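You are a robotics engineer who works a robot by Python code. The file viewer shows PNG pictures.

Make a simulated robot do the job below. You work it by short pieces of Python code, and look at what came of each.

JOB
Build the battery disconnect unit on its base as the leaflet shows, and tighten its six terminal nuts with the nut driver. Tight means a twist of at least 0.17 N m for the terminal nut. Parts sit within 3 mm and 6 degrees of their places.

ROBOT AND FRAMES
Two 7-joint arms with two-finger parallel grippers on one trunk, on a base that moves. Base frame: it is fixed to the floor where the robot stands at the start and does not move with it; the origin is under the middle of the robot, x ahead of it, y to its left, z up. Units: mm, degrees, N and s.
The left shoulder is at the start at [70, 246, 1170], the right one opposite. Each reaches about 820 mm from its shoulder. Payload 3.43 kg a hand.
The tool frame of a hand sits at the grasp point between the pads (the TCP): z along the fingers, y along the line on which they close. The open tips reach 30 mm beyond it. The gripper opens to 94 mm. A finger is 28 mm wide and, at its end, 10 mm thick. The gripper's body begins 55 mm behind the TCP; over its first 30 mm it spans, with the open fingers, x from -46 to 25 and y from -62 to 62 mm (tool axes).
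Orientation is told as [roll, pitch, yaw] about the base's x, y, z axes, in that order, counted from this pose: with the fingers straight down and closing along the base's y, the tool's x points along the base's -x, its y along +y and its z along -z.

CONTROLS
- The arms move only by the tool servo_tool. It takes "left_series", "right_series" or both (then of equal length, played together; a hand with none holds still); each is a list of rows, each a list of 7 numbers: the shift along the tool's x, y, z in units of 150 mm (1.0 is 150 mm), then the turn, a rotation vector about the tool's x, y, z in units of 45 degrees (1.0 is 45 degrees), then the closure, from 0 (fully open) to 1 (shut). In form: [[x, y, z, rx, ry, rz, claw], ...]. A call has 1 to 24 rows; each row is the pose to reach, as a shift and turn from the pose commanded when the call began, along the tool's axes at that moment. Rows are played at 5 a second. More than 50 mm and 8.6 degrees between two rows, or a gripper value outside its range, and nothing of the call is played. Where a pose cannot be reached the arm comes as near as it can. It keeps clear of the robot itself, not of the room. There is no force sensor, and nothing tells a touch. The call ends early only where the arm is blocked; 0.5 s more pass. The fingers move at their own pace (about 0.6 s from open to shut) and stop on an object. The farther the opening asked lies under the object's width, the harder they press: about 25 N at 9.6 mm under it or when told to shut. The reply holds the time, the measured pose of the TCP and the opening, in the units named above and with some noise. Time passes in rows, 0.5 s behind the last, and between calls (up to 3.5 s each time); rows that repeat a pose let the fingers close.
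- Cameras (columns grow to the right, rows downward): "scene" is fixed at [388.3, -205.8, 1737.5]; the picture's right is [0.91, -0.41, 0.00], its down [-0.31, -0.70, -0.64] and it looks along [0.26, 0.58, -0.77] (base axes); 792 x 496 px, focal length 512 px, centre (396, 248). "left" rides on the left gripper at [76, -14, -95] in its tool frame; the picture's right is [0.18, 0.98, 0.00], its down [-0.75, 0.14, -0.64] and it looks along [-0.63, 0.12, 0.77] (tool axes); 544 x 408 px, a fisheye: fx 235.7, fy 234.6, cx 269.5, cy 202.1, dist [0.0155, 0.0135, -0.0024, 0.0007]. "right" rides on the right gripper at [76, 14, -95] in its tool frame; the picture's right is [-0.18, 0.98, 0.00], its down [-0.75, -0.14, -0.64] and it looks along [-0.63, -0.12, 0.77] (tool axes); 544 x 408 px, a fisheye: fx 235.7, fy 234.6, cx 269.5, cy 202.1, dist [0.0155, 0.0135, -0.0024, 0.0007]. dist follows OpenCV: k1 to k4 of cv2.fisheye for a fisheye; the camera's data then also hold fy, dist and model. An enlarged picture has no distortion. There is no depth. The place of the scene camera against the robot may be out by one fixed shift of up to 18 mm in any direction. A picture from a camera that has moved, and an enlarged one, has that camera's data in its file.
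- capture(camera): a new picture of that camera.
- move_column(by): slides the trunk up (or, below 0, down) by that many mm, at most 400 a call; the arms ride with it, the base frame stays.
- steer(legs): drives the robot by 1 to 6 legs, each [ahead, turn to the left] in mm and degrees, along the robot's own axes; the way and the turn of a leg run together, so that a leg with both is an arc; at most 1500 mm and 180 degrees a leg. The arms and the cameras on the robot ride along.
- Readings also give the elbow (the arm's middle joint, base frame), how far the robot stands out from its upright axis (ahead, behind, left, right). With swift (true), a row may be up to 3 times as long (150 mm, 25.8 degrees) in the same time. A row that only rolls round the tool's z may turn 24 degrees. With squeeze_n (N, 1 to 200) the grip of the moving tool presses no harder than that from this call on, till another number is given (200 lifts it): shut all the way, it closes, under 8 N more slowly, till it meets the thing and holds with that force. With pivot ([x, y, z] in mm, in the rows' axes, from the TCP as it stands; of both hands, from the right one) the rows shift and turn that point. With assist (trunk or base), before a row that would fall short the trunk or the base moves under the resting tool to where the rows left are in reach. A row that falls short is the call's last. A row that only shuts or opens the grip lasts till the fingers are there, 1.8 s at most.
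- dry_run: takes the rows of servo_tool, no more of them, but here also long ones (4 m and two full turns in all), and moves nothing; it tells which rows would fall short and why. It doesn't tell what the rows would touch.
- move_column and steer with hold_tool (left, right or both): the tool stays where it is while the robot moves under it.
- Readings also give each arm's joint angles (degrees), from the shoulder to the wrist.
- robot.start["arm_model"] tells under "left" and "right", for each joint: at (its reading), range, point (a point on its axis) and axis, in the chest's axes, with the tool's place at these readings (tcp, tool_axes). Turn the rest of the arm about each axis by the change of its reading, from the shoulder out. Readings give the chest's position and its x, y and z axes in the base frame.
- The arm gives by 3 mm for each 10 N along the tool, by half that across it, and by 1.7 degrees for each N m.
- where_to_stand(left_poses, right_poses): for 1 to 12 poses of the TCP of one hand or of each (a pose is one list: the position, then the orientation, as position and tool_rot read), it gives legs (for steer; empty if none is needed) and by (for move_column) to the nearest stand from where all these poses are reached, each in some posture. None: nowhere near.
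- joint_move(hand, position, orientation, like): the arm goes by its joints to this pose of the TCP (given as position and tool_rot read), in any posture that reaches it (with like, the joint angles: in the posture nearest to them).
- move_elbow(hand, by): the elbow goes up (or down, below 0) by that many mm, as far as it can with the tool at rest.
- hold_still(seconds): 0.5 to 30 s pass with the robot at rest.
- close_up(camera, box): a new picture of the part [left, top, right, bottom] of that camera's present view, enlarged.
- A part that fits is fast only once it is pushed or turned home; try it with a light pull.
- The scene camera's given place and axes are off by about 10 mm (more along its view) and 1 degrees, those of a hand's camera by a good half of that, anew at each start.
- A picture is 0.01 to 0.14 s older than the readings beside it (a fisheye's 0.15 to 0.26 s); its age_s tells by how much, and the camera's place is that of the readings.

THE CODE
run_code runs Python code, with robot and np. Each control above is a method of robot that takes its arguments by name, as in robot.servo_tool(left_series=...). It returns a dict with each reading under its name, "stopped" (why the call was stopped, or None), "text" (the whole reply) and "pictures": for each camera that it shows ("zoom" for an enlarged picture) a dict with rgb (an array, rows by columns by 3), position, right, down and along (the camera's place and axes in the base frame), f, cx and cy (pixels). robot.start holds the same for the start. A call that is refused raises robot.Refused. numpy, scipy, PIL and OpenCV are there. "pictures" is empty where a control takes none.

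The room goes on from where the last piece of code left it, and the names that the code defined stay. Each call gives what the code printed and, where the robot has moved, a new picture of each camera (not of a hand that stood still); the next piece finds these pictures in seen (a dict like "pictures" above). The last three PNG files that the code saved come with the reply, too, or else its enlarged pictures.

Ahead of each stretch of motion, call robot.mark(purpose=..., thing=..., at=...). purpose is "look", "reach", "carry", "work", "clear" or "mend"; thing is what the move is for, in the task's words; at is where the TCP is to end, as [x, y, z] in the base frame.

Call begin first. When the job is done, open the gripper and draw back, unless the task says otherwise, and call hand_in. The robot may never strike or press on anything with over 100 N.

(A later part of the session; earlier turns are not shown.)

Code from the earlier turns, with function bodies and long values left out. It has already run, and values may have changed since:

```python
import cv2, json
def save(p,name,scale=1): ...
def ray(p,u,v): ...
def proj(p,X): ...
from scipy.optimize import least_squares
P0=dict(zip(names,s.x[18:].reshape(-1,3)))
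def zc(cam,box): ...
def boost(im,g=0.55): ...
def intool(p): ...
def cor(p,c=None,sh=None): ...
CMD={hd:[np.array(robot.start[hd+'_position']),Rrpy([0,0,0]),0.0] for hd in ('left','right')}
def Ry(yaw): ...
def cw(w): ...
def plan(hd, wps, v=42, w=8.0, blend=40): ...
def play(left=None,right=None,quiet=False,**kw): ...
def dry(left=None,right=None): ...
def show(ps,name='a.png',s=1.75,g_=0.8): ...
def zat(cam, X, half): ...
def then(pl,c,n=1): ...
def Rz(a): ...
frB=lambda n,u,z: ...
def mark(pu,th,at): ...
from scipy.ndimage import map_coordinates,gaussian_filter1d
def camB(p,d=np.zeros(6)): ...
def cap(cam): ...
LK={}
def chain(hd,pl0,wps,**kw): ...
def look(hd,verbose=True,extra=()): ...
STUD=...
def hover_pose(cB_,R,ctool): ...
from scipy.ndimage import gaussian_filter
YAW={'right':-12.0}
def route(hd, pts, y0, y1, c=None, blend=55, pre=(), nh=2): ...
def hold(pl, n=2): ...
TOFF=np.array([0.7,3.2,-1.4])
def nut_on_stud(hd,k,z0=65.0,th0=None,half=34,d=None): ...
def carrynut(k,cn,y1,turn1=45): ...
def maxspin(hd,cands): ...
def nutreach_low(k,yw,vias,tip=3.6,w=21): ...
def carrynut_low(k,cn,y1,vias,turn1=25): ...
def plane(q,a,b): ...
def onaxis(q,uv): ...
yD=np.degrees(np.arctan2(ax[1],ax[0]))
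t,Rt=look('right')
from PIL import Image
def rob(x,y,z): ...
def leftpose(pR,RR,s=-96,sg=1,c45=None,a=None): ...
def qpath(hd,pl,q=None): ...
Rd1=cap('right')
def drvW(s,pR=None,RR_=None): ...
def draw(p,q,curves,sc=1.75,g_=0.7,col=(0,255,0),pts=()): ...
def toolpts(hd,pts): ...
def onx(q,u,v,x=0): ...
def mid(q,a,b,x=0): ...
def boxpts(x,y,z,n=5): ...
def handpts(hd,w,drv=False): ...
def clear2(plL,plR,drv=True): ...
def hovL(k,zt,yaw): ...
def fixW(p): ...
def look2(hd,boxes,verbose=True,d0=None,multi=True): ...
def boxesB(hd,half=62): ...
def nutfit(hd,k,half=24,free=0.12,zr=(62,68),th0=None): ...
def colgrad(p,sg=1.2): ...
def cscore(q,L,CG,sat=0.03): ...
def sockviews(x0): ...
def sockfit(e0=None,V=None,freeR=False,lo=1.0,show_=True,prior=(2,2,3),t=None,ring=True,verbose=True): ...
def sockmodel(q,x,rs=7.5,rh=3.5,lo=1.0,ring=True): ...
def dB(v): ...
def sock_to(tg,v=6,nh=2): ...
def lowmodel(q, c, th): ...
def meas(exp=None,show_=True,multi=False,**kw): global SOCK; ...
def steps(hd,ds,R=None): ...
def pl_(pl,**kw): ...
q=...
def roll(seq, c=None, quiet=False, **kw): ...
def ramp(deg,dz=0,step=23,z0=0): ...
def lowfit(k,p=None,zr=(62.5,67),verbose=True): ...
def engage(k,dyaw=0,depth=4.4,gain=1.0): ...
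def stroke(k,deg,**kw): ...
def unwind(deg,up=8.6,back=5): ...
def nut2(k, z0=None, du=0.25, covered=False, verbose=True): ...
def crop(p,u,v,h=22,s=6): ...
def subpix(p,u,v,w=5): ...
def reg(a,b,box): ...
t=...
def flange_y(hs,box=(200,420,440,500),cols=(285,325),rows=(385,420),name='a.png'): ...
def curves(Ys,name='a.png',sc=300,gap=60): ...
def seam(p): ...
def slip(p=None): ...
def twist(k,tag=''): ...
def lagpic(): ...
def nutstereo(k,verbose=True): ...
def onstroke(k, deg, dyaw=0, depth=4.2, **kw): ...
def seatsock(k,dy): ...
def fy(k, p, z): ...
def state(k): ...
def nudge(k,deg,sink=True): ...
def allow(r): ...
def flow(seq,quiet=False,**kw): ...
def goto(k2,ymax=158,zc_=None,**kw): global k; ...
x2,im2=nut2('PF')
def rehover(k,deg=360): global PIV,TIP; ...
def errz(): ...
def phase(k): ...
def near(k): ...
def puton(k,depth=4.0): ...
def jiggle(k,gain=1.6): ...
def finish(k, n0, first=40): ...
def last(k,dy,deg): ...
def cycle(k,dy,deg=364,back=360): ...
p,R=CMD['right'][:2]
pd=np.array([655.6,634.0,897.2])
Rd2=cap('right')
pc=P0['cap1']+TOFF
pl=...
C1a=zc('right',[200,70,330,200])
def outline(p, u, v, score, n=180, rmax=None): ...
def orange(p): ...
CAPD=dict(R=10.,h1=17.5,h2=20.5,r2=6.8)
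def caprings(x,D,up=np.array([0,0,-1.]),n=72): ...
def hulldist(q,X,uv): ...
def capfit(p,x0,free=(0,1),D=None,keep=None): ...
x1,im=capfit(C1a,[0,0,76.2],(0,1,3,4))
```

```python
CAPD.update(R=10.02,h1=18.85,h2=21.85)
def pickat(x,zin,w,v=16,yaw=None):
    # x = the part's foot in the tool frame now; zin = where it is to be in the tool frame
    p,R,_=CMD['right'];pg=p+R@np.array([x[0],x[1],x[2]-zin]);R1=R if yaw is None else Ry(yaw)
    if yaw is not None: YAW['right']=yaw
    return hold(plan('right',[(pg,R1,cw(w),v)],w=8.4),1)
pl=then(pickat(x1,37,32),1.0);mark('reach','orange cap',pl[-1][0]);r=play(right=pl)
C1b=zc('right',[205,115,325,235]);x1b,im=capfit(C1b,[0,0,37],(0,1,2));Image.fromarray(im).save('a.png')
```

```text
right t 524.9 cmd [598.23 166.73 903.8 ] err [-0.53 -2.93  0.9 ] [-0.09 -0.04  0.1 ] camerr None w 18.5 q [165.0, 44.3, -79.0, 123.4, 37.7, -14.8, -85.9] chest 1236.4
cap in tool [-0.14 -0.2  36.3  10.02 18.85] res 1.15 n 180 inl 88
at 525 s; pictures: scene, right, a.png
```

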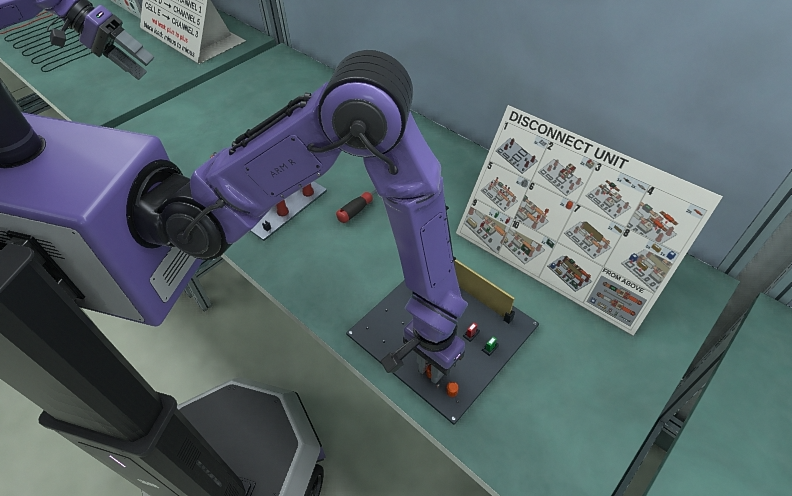

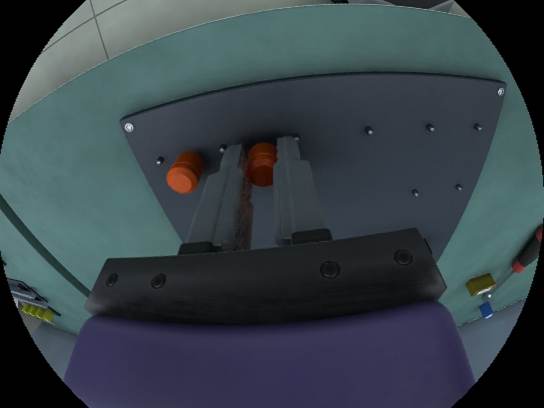

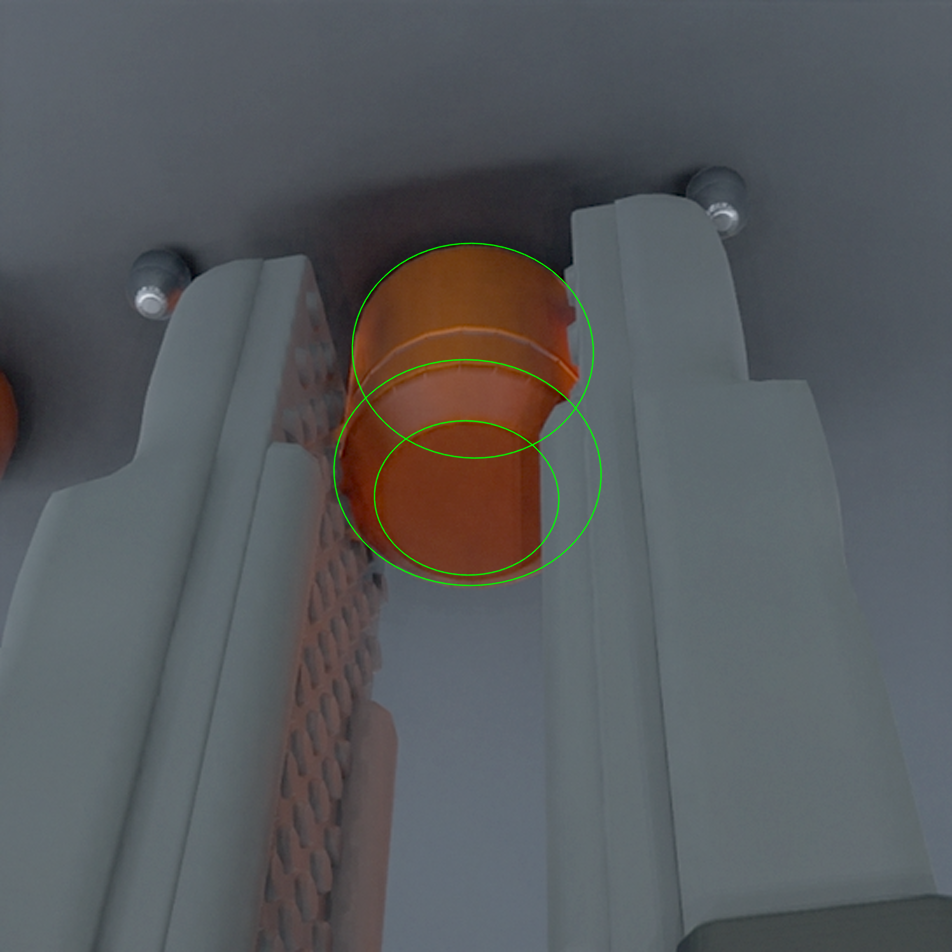

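```python
off=np.array([-2.2,-1.0,-0.5]);cin=np.array([-0.15,-0.2,36.5])
def carry_to(cB,yaw,cin,zmid=1000,lift=45,via=(),v0=22):
    p=CMD['right'][0];ph=hover_pose(cB,Ry(yaw),cin);d=(ph-p)*[1,1,0];d/=np.linalg.norm(d)
    pts=[(p+[0,0,lift],v0,0)]+[(np.array(a,float),45,1) for a in via]+[(np.array([*(ph[:2]-d[:2]*12),max(zmid,ph[2]+14)]),45,1),(ph,14,0.1)]
    return route('right',pts,YAW['right'],yaw,None,blend=30)
keep=YAW['right'];pl=carry_to([*STUD['QR'],74],26.6,cin,998,42,[(590,260,985)]);rr=dry(right=pl)
assert 'every row' in rr['text']
mark('carry','orange cap',pl[-1][0]);r=play(right=pl)
t,Rt=look('right');C1c=zc('right',[205,100,325,220]);x1c,im=capfit(C1c,cin,(0,1,2),keep=lambda uv:(np.abs(uv[:,0]-268)<42))
q=camB(C1c,LK['right']['d']);circ=lambda c,r:np.array(c,float)+r*np.stack([np.cos(np.linspace(0,6.3,40)),np.sin(np.linspace(0,6.3,40)),np.zeros(40)],1)
im2=draw(C1c,q,[circ([*STUD['QR'],z],3) for z in (52.7,63)]);Image.fromarray(np.hstack([im,im2])).save('a.png');print('cap B',t+Rt@x1c[:3])
```

```text
dry 20 right hand would fall short: row 8, 9 (row 8: joint 4 at its end (1 is at the shoulder); short by 44.0 mm and 0.0 degrees; another posture of the arm reaches the last pose; with assist the robot looks for a place from which the rows are in reach)
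Traceback (most recent call last):
  File "code177", line 8, in <module>
    assert 'every row' in rr['text']
           ^^^^^^^^^^^^^^^^^^^^^^^^^
AssertionError
at 525 s; pictures: scene
```

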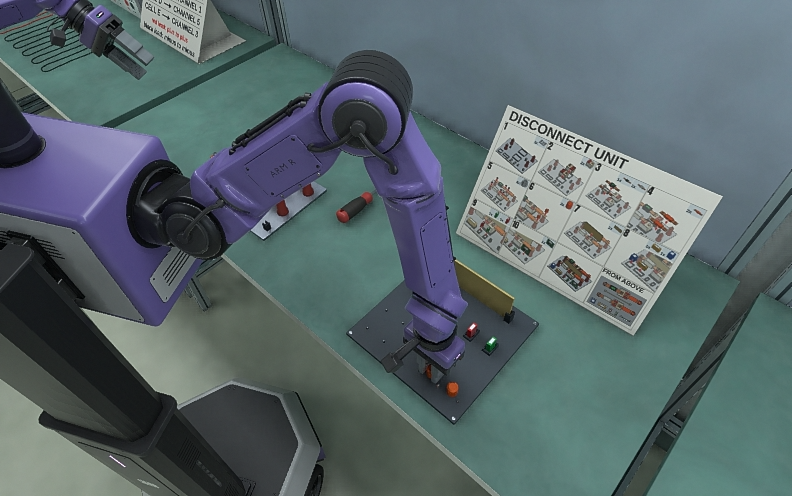

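```python
YAW['right']=keep;VIA=[(628,270,972),(630,440,988)]
pl=carry_to([*STUD['QR'],74],26.6,cin,998,42,VIA);rr=dry(right=pl)
assert 'every row' in rr['text']
mark('carry','orange cap',pl[-1][0]);r=play(right=pl)
circ=lambda c,r:np.array(c,float)+r*np.stack([np.cos(np.linspace(0,6.3,40)),np.sin(np.linspace(0,6.3,40)),np.zeros(40)],1)
def capcheck(key):
    t,Rt=look('right');p=zc('right',[205,100,325,220]);x,im=capfit(p,cin,(0,1,2),keep=lambda uv:(np.abs(uv[:,0]-266)<40))
    q=camB(p,LK['right']['d']);im2=draw(p,q,[circ([*STUD[key],z],3) for z in (52.7,63)]);Image.fromarray(np.hstack([im,im2])).save('a.png');print('cap B',t+Rt@x[:3],'pin',STUD[key]);return x[:3]
x1c=capcheck('QR')
```

```text
dry 20 every row is in reach
right t 529.2 cmd [541.51 720.94 977.62] err [ 0.49 -1.54 -0.62] [ 0.   0.  -0.1] camerr None w 18.5 q [139.0, -12.0, 5.4, 105.1, 19.7, -38.5, 37.1] chest 1237.9
locate n 258 inl 258 med 0.22 d [-2.23 -1.01 -0.69  0.14  0.05  0.11] sd [0.25 0.12 0.08 0.03 0.06 0.01]
right toolB [  66.17 -123.83  110.36] rpy [ 0.06  0.02 -0.08] off [-2.18 -1.73 -0.64] rot off [ 0.06  0.02 -0.06]
cap in tool [-2.29 -0.24 39.64 10.02 18.85] res 0.36 n 39 inl 32
cap B [  68.45 -124.03   70.72] pin (66.3, -123.3)
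at 529 s; pictures: scene, right, a.png
```

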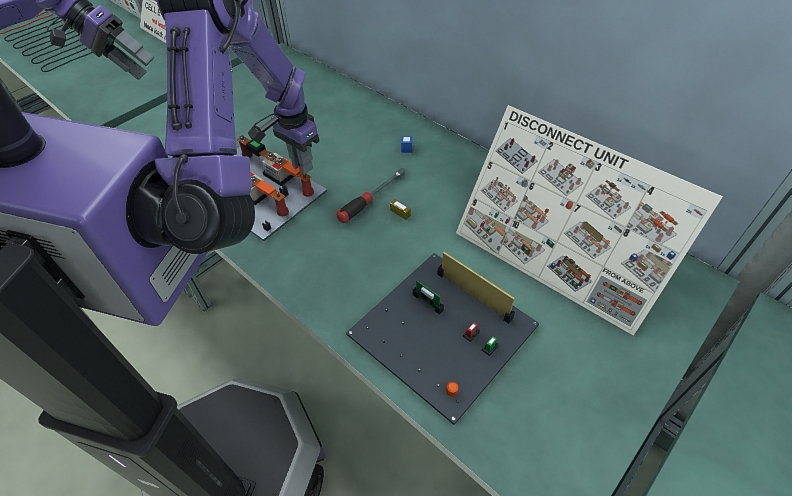

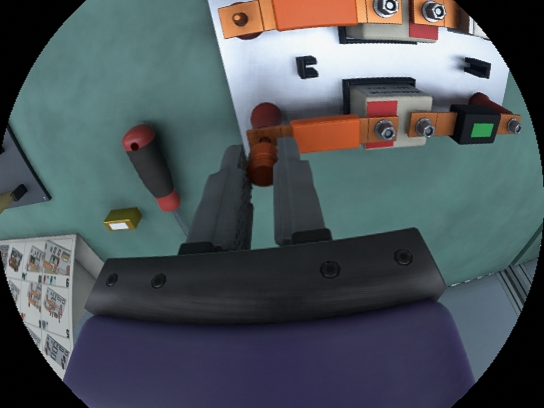

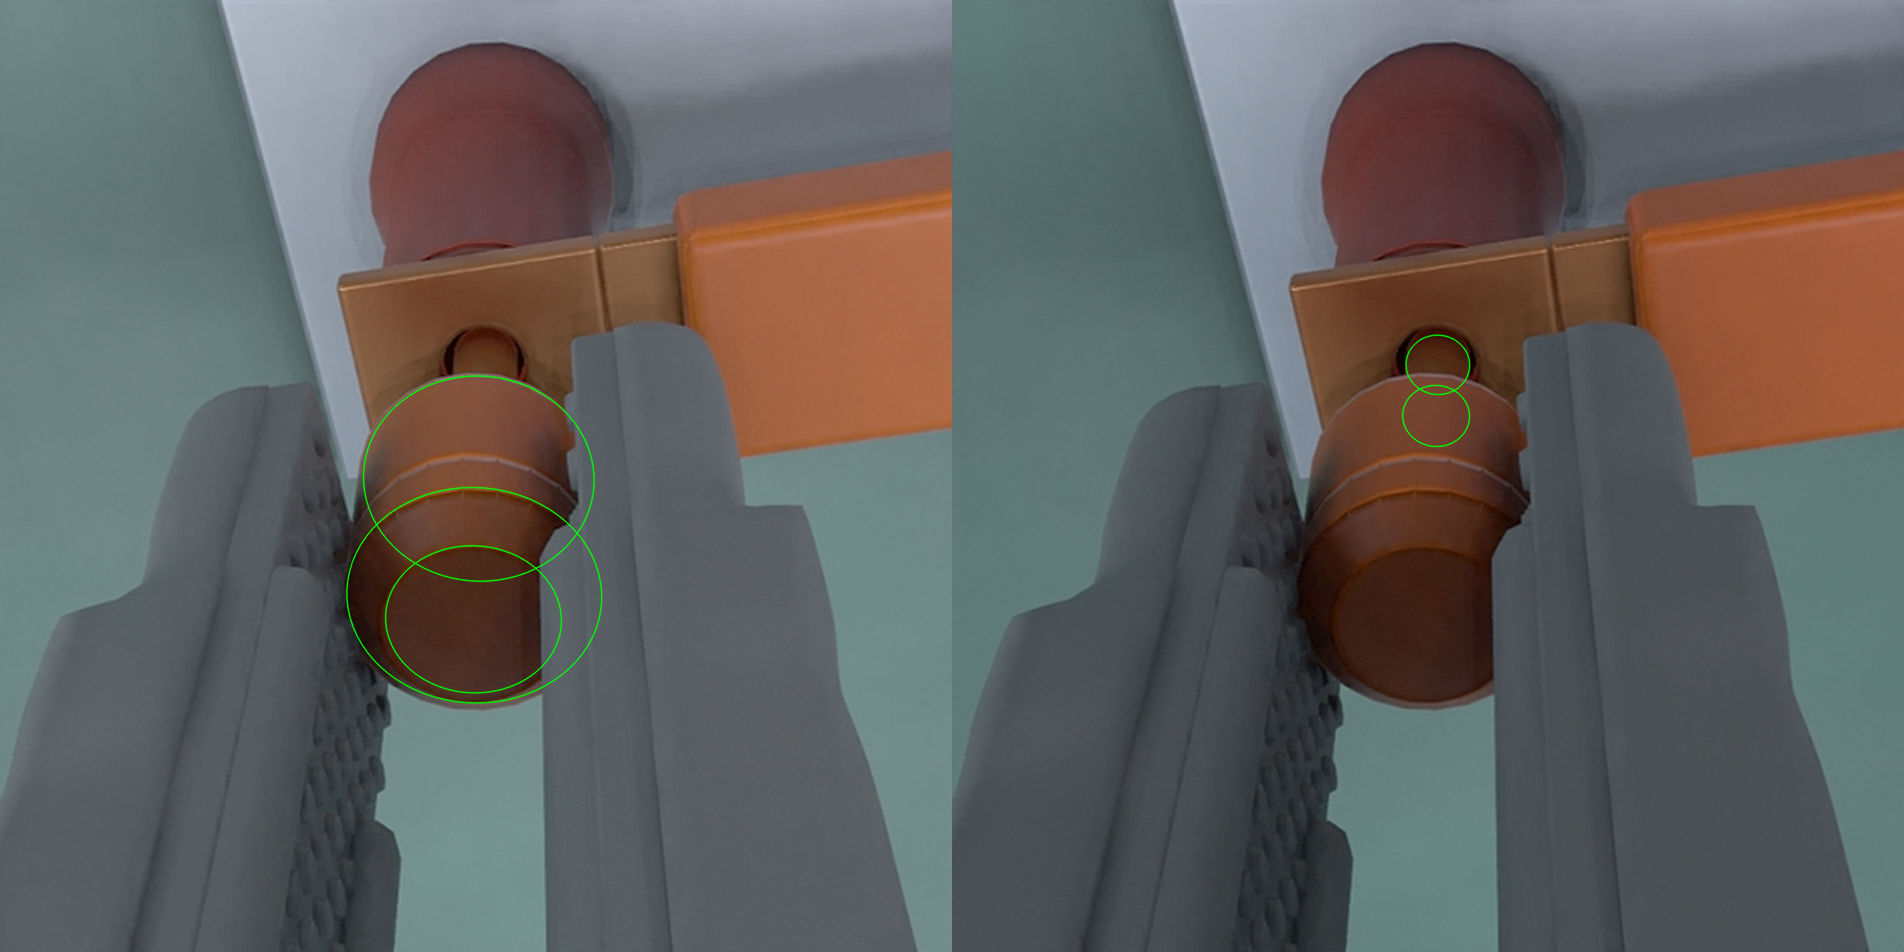

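```python
import inspect
p=zc('right',[205,100,325,220]);q=camB(p,LK['right']['d'])
t,Rt=LK['right']['t'],LK['right']['R']
im=draw(p,q,[circ([*STUD['QR'],z],3) for z in (52.7,65)])
im2=draw(p,cor(intool(p)),caprings(np.array([*cin,CAPD['R'],CAPD['h1']]),CAPD),g_=0.6)
Image.fromarray(np.hstack([im,im2])).save('a.png');print(cin,CAPD)
```

```text
[-0.15 -0.2  36.5 ] {'R': 10.02, 'h1': 18.85, 'h2': 21.85, 'r2': 6.8}
at 529 s; pictures: a.png
```

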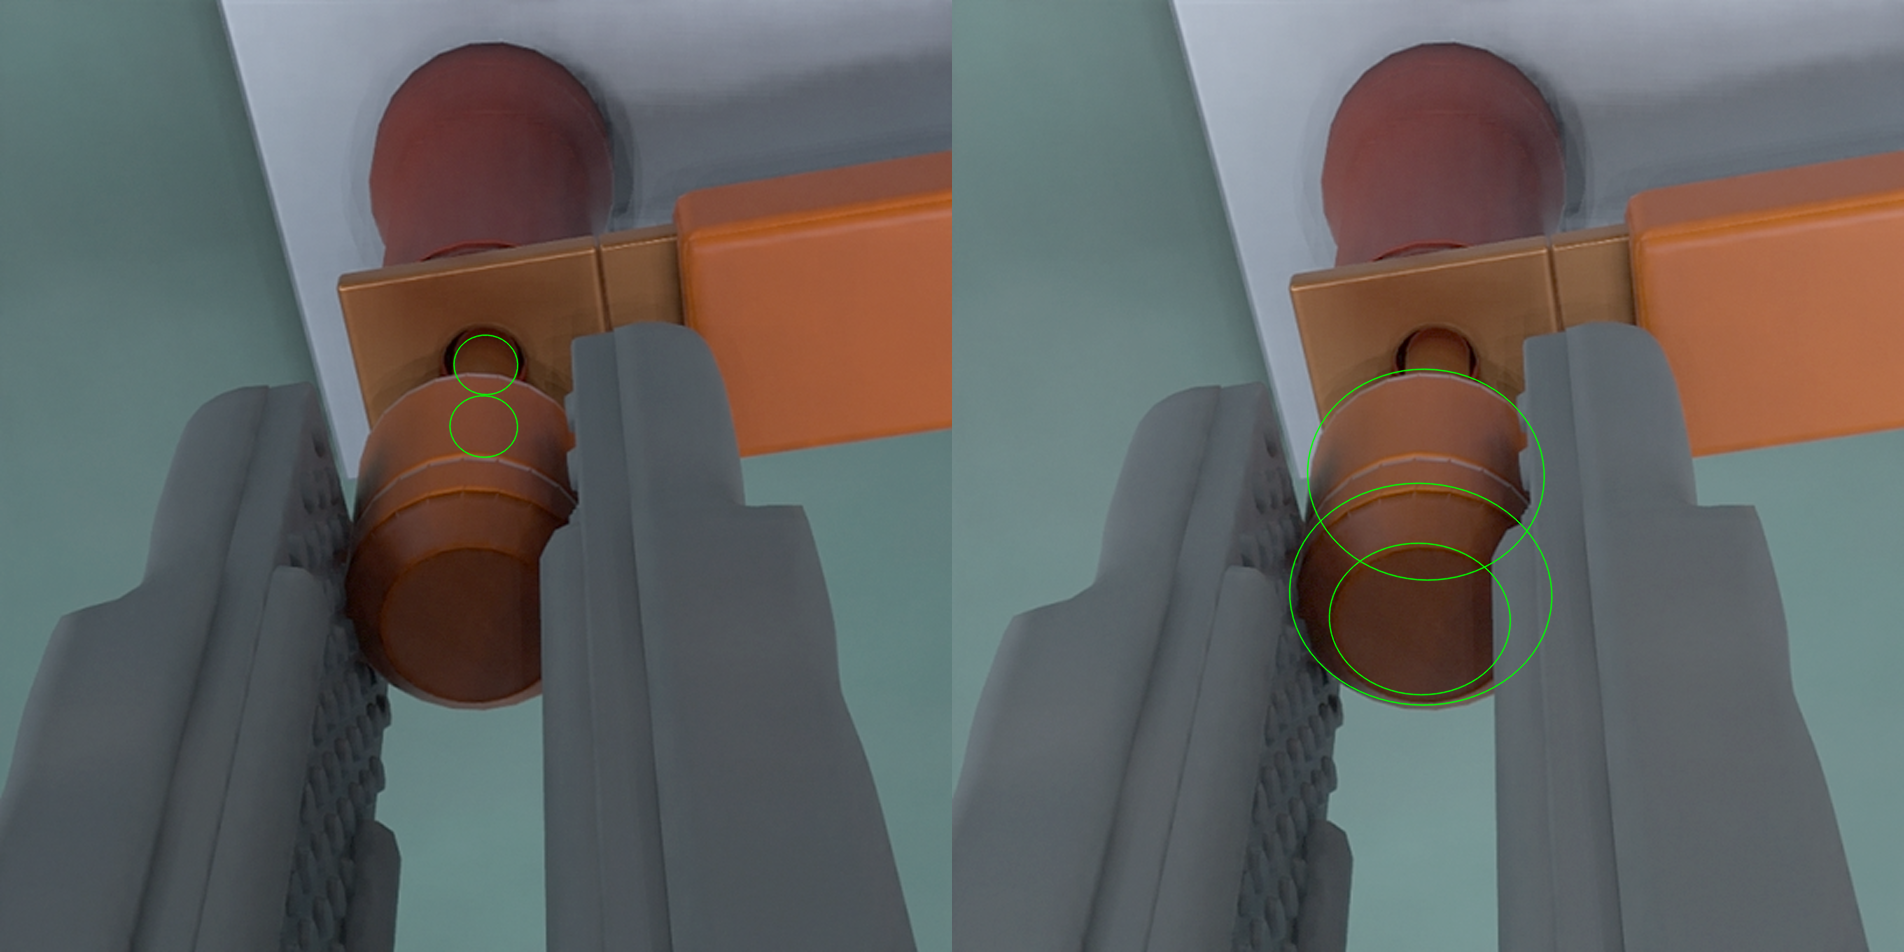

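```python
p0=CMD['right'][0].copy()
mark('carry','orange cap onto rear right post',p0+dB([0,0.6,-21.2]))
r=play(right=steps('right',[(0,0.6,-3),(0,0.6,-7),(0,0.6,-11),(0,0.6,-14.5),(0,0.6,-17.5)]))
e=np.array(r['right_position'])-CMD['right'][0];print(e)
t,Rt=look('right')
p=zc('right',[205,100,325,220]);q=camB(p,LK['right']['d'])
im=draw(p,q,[circ([*STUD['QR'],52.7],10)])
im2=draw(p,cor(intool(p)),caprings(np.array([*cin,CAPD['R'],CAPD['h1']]),CAPD),g_=0.6)
Image.fromarray(np.hstack([im,im2])).save('a.png');print('foot',t+Rt@cin)
```

```text
right t 530.6 cmd [541.24 721.47 960.12] err [-1.34 -1.07 -0.32] [ 0.   0.  -0.1] camerr None w 18.5 q [136.3, -12.3, 5.2, 104.3, 19.3, -36.3, 36.6] chest 1237.9
[-1.34 -1.07 -0.32]
locate n 212 inl 212 med 0.21 d [-0.26  0.78 -0.57  0.04 -0.    0.03] sd [0.26 0.11 0.08 0.03 0.07 0.02]
right toolB [  65.97 -122.95   93.98] rpy [-0.08  0.11 -0.1 ] off [-2.38 -1.45  0.48] rot off [-0.08  0.11 -0.08]
foot [  66.05 -123.2    57.49]
at 531 s; pictures: scene, right, a.png
```

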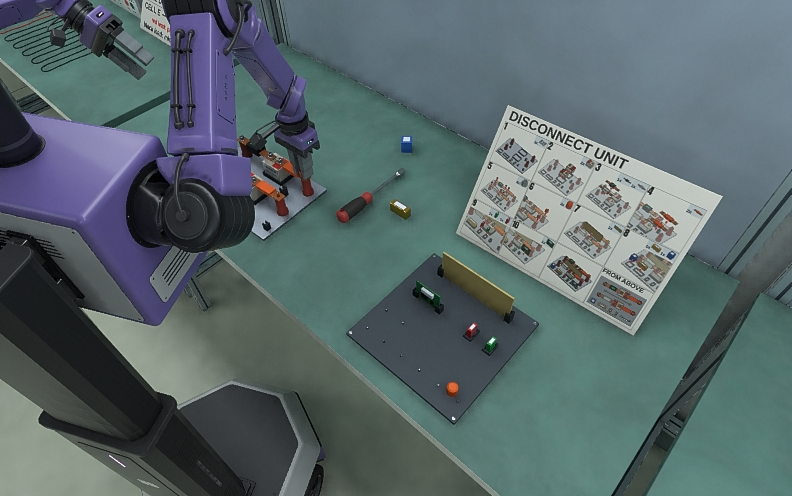

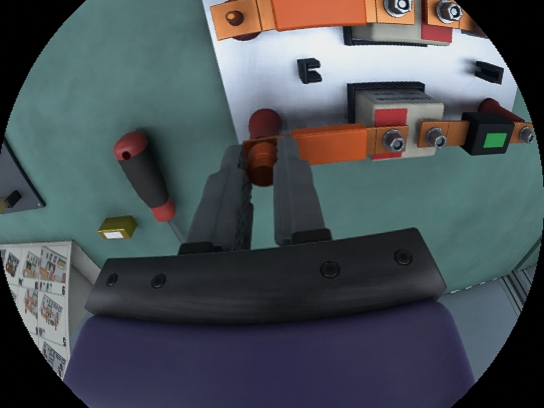

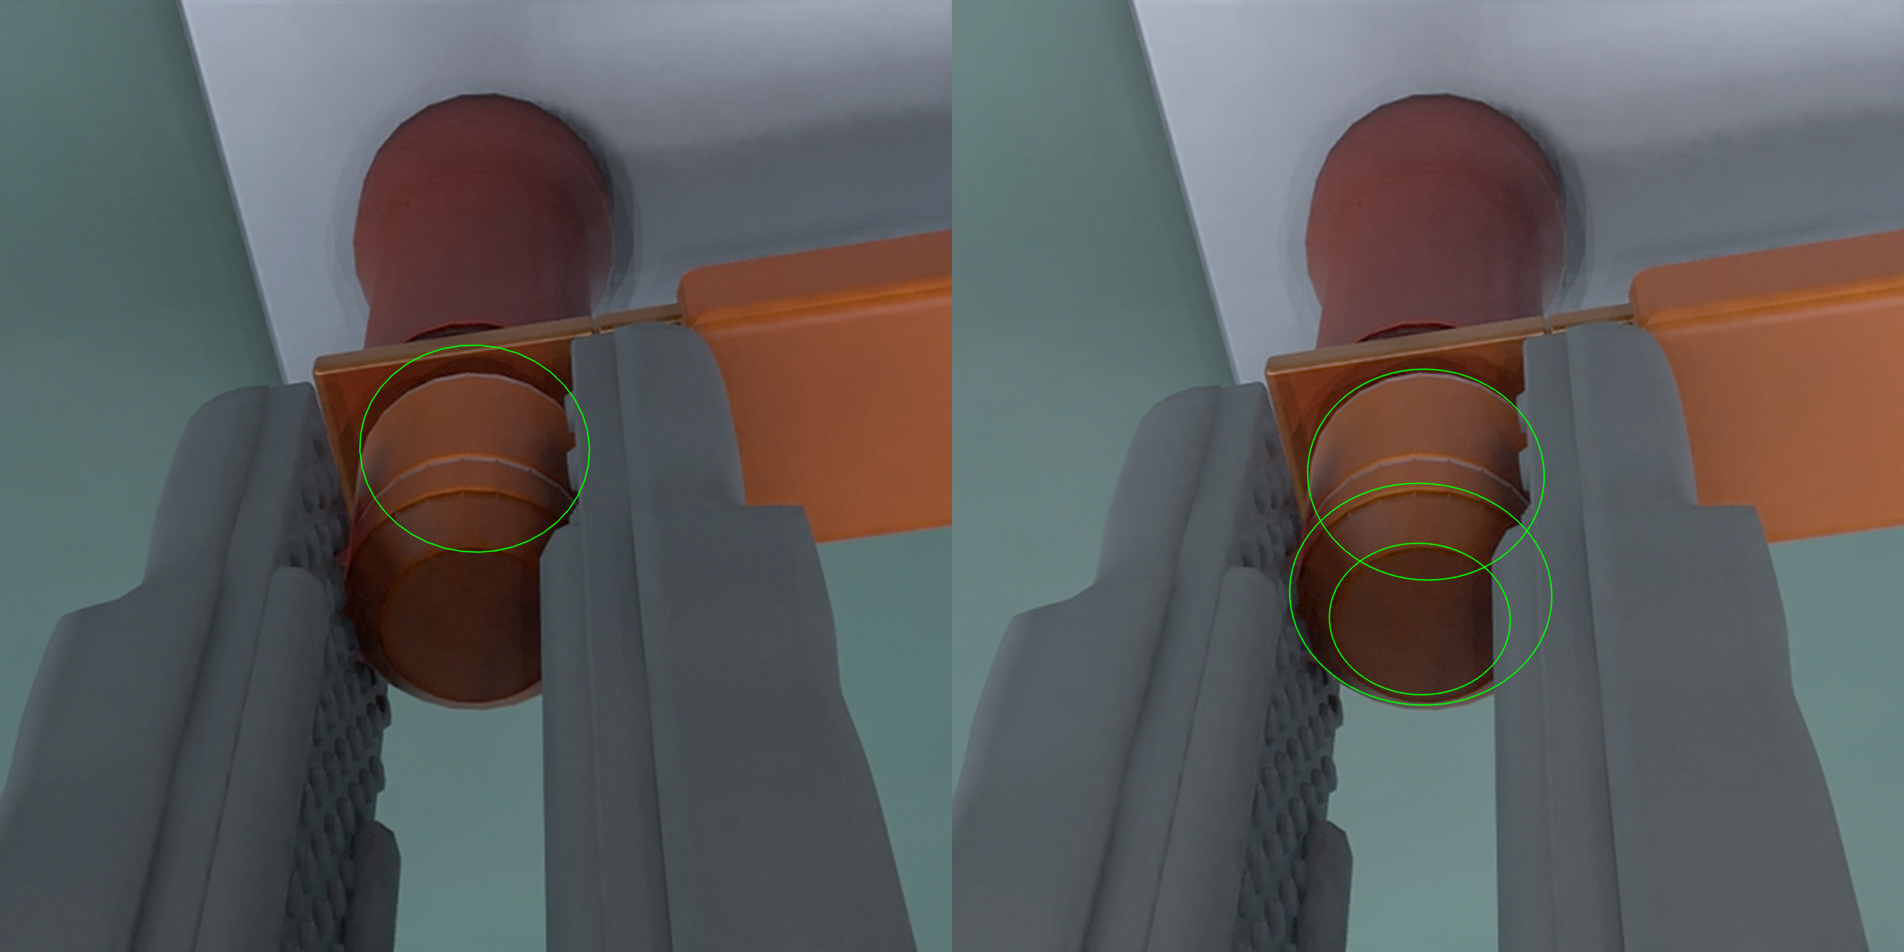

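```python
mark('work','press orange cap home on rear right post',CMD['right'][0]+[0,0,-4.5])
r=play(right=steps('right',[(0,0,-3),(0,0,-6),(0,0,-9),(0,0,-11.3)]))
def capview(key):
    t,Rt=look('right')
    p=zc('right',[205,100,325,220]);q=camB(p,LK['right']['d'])
    im=draw(p,q,[circ([*STUD[key],52.7],10)])
    im2=draw(p,cor(intool(p)),caprings(np.array([*cin,CAPD['R'],CAPD['h1']]),CAPD),g_=0.6)
    Image.fromarray(np.hstack([im,im2])).save('a.png');print('foot',t+Rt@cin)
capview('QR')
```

```text
right t 532.0 cmd [541.24 721.47 948.82] err [-1.24 -2.77  8.48] [ 0.13 -0.27 -0.2 ] camerr None w 18.6 q [135.5, -12.4, 5.0, 103.8, 19.1, -35.7, 36.3] chest 1237.1
locate n 205 inl 205 med 0.22 d [-1.16 -0.45 -0.78  0.01 -0.07 -0.02] sd [0.28 0.11 0.07 0.03 0.08 0.02]
right toolB [  65.48 -123.28   90.63] rpy [ 0.05 -0.34 -0.12] off [-2.87 -1.78  8.43] rot off [ 0.05 -0.34 -0.11]
foot [  65.84 -123.45   54.13]
at 532 s; pictures: scene, a.png
```

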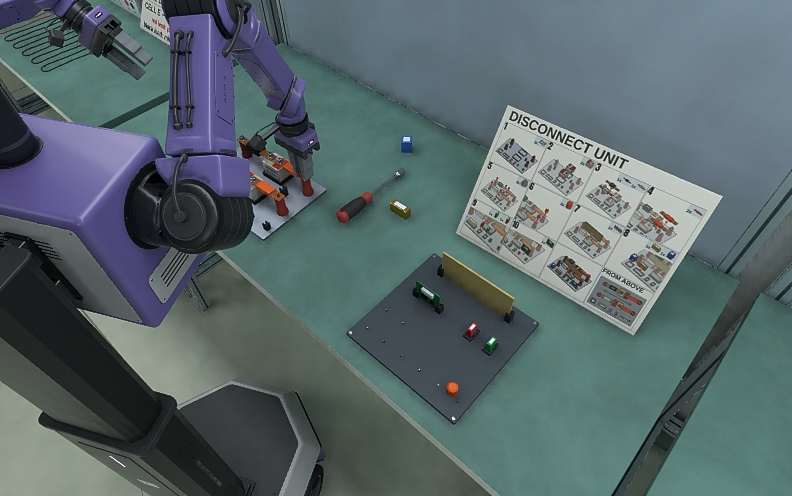

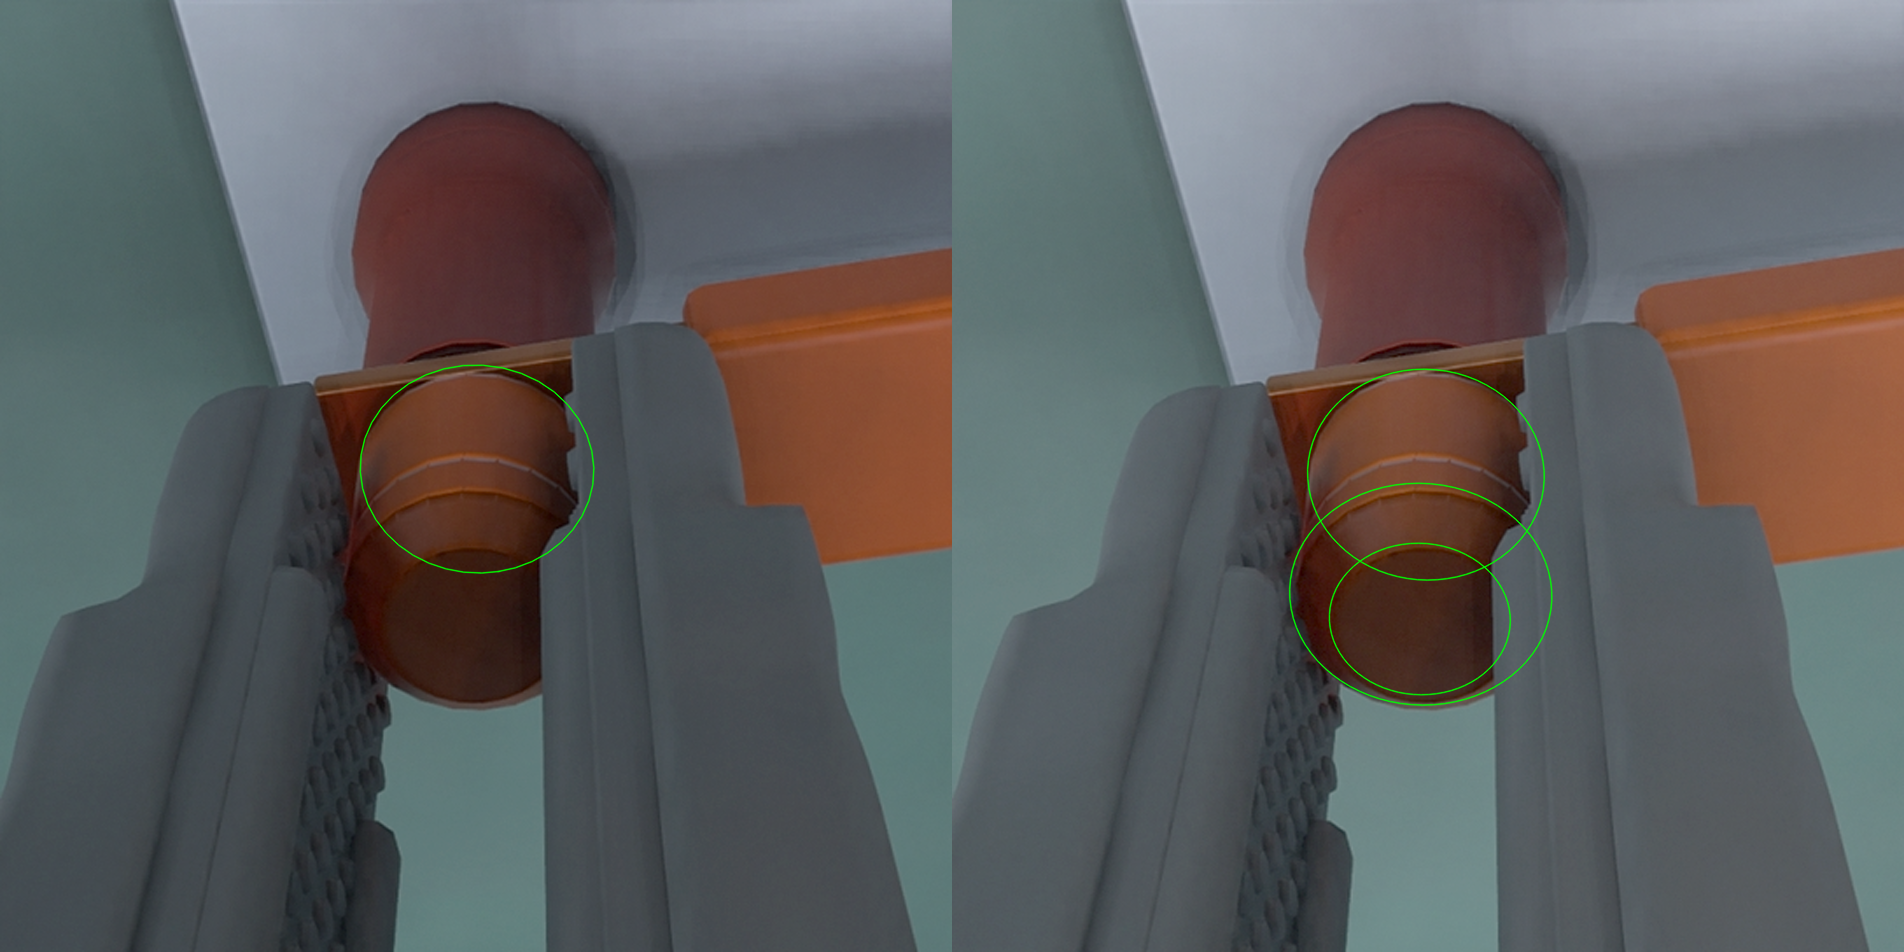

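```python
mark('work','light pull on orange cap',CMD['right'][0]+[0,0,10.6])
r=play(right=steps('right',[(0,0,4),(0,0,8),(0,0,10.8)]))
capview('QR')
pl_=zat('left',frB(*STUD['QR'],55),18);save(boost(pl_['rgb'],0.7),'b.png',1.75)
```

```text
right t 532.8 cmd [541.24 721.47 959.62] err [-1.04 -2.67 -2.52] [-0.18  0.13  0.1 ] camerr None w 18.5 q [135.9, -12.3, 5.1, 104.2, 19.2, -36.0, 36.4] chest 1237.0
locate n 202 inl 202 med 0.22 d [-0.13  1.18 -2.33  0.1  -0.24  0.13] sd [0.28 0.11 0.07 0.03 0.08 0.02]
right toolB [  65.76 -123.37   89.77] rpy [-0.01 -0.11 -0.04] off [-2.59 -1.87 -3.23] rot off [-0.01 -0.11 -0.03]
foot [  65.98 -123.57   53.27]
at 533 s; pictures: scene, a.png, b.png
```

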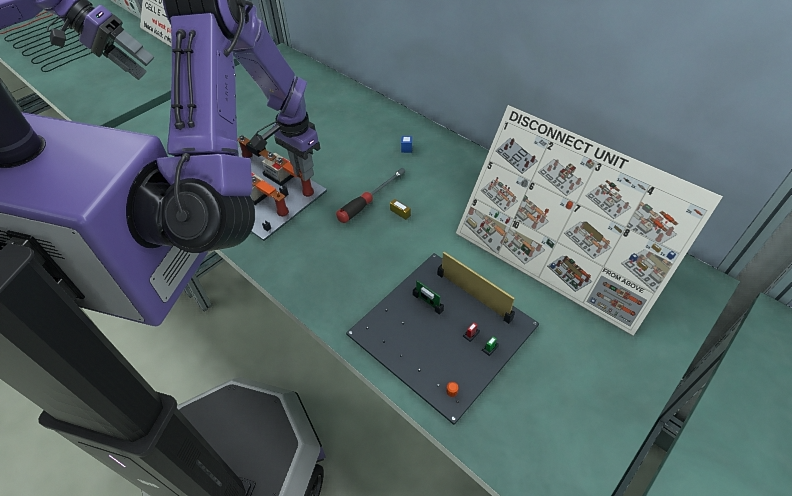

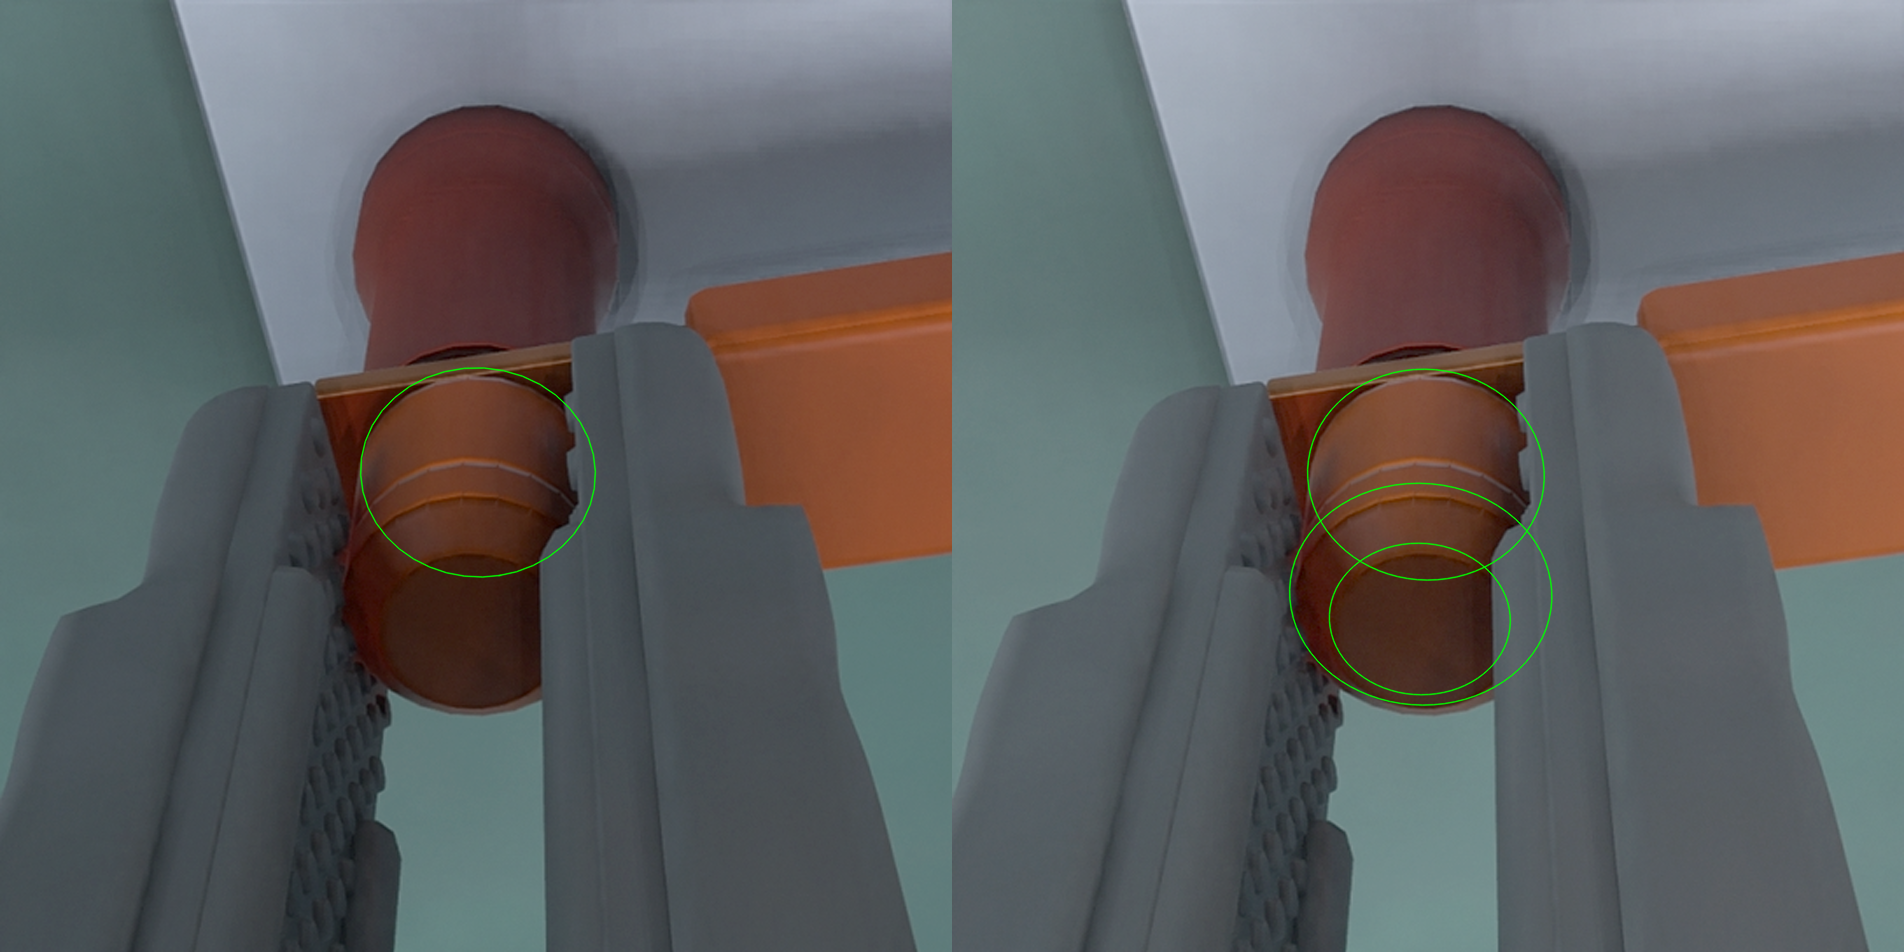

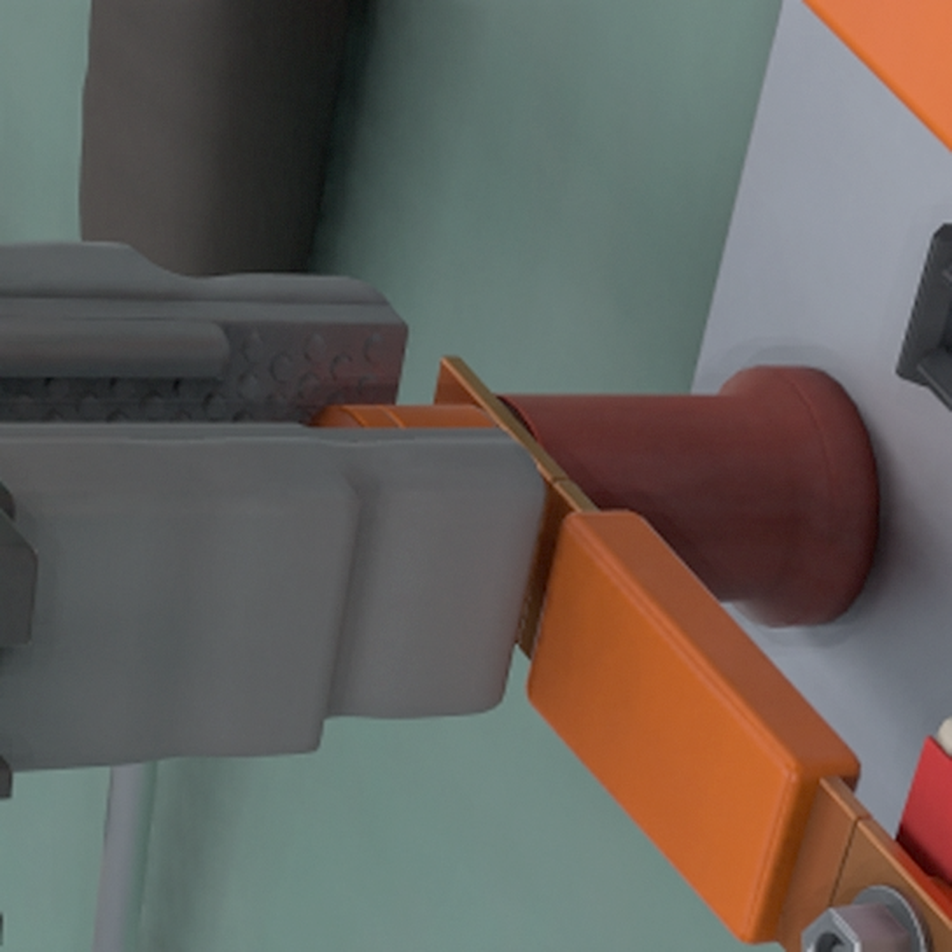

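```python
print(P0['cap2'],TOFF,VIA)
p=CMD['right'][0]+[0,0,-2.5]
h=np.array([*(np.array(P0['cap2'][:2])+TOFF[:2]),943.])
pre=[(p,CMD['right'][1],cw(32))]*2
pl=route('right',[(p+[0,0,38],25,0),(VIA[1],45,1),(VIA[0],45,1),(h,35,1)],26.6,24,cw(38),blend=55,pre=pre)
dry(right=pl);print(h,len(pl))
```

```text
[614.71 116.51 888.97] [ 0.7  3.2 -1.4] [(628, 270, 972), (630, 440, 988)]
dry 22 every row is in reach
[615.41 119.71 943.  ] 22
at 533 s; pictures: scene
```

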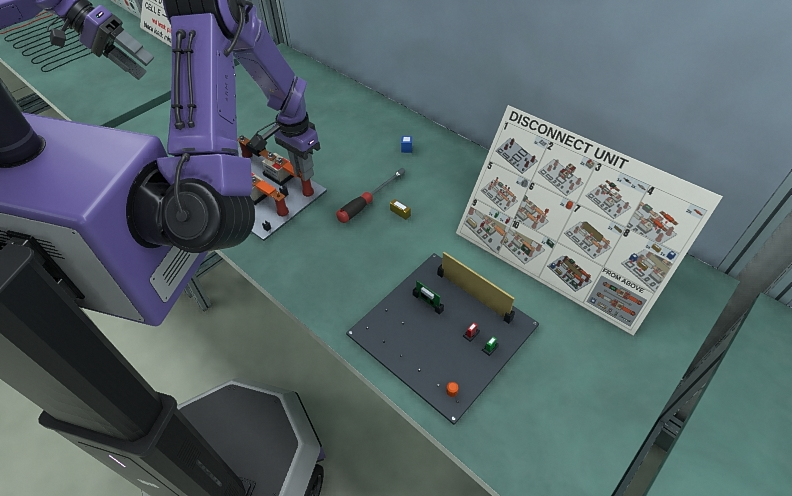

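```python
mark('clear','orange cap on rear right post',p+[0,0,38])
play(right=pl[:5],quiet=True) if False else None
mark('reach','second orange cap',h)
r=play(right=pl)
p=zc('right',[205,70,325,190]);x,im=capfit(p,[0,0,76.2],(0,1));Image.fromarray(im).save('a.png')
```

```text
right t 537.7 cmd [615.41 119.71 943.  ] err [-0.61 -2.11  0.3 ] [ 0.13 -0.05 -0.2 ] camerr None w 37.9 q [168.1, 41.3, -86.3, 117.3, 31.8, -26.6, -77.5] chest 1237.8
cap in tool [ 0.32 -0.22 76.2  10.02 18.85] res 0.24 n 180 inl 180
at 538 s; pictures: scene, right, a.png
```

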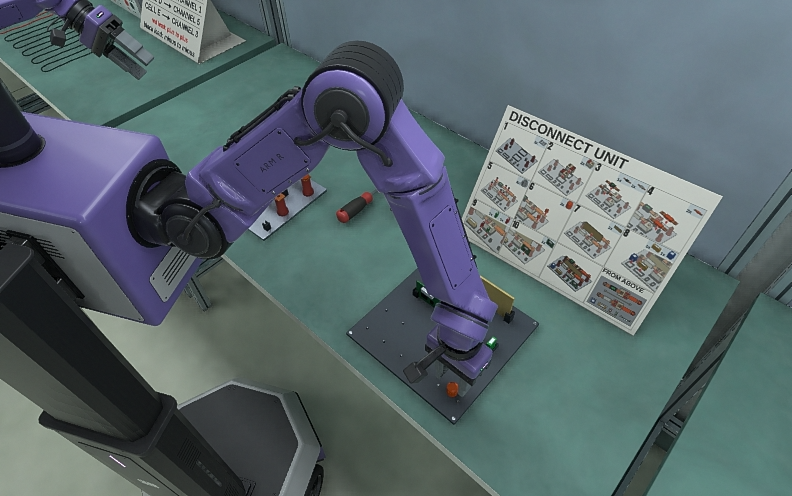

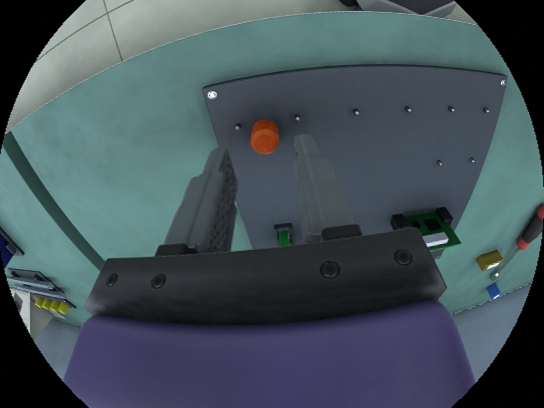

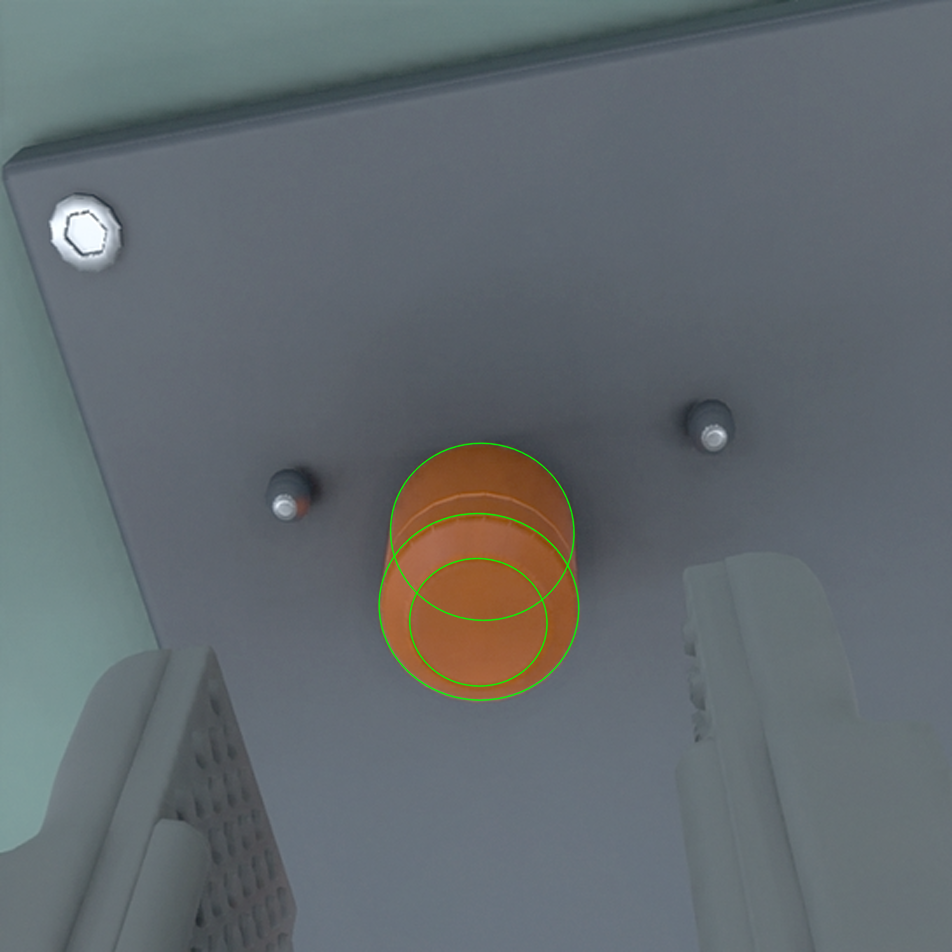

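```python
q=cor(intool(p))
def tz(q,u,v,z):
    d=ray(q,(u+.5)/1.75-.5,(v+.5)/1.75-.5);return q['position']+d*(z-q['position'][2])/d[2]
for base,top in (((290,490),(285,507)),((709,421),(714,438))):
    b=tz(q,*base,76.2);print(b)
    for hgt in (3,5,7,9): print('  ',hgt,tz(q,*top,76.2-hgt))
```

```text
[  8.57 -19.67  76.2 ]
   3 [  7.96 -20.04  73.2 ]
   5 [  8.71 -19.61  71.2 ]
   7 [  9.46 -19.18  69.2 ]
   9 [ 10.21 -18.75  67.2 ]
[ 8.3  25.39 76.2 ]
   3 [ 7.58 25.57 73.2 ]
   5 [ 8.33 25.45 71.2 ]
   7 [ 9.08 25.34 69.2 ]
   9 [ 9.84 25.22 67.2 ]
at 538 s; pictures: none, as the robot has not moved
```

```python
pl=pickat(x,39,30);mark('reach','second orange cap',pl[-1][0])
r=play(right=then(pl,1.0,1))
p=zc('right',[205,100,325,220]);x2,im=capfit(p,[0,0,39],(0,1,2),keep=lambda uv:(np.abs(uv[:,0]-266)<45));Image.fromarray(im).save('a.png')
```

```text
right t 539.6 cmd [615.2  119.38 905.8 ] err [ 0.9  -1.48  0.1 ] [ 0.04 -0.09 -0.2 ] camerr None w 18.9 q [161.0, 47.5, -82.2, 114.5, 45.9, -24.3, -90.0] chest 1237.6
cap in tool [ 0.23 -0.03 37.9  10.02 18.85] res 0.47 n 81 inl 50
at 540 s; pictures: scene, right, a.png
```

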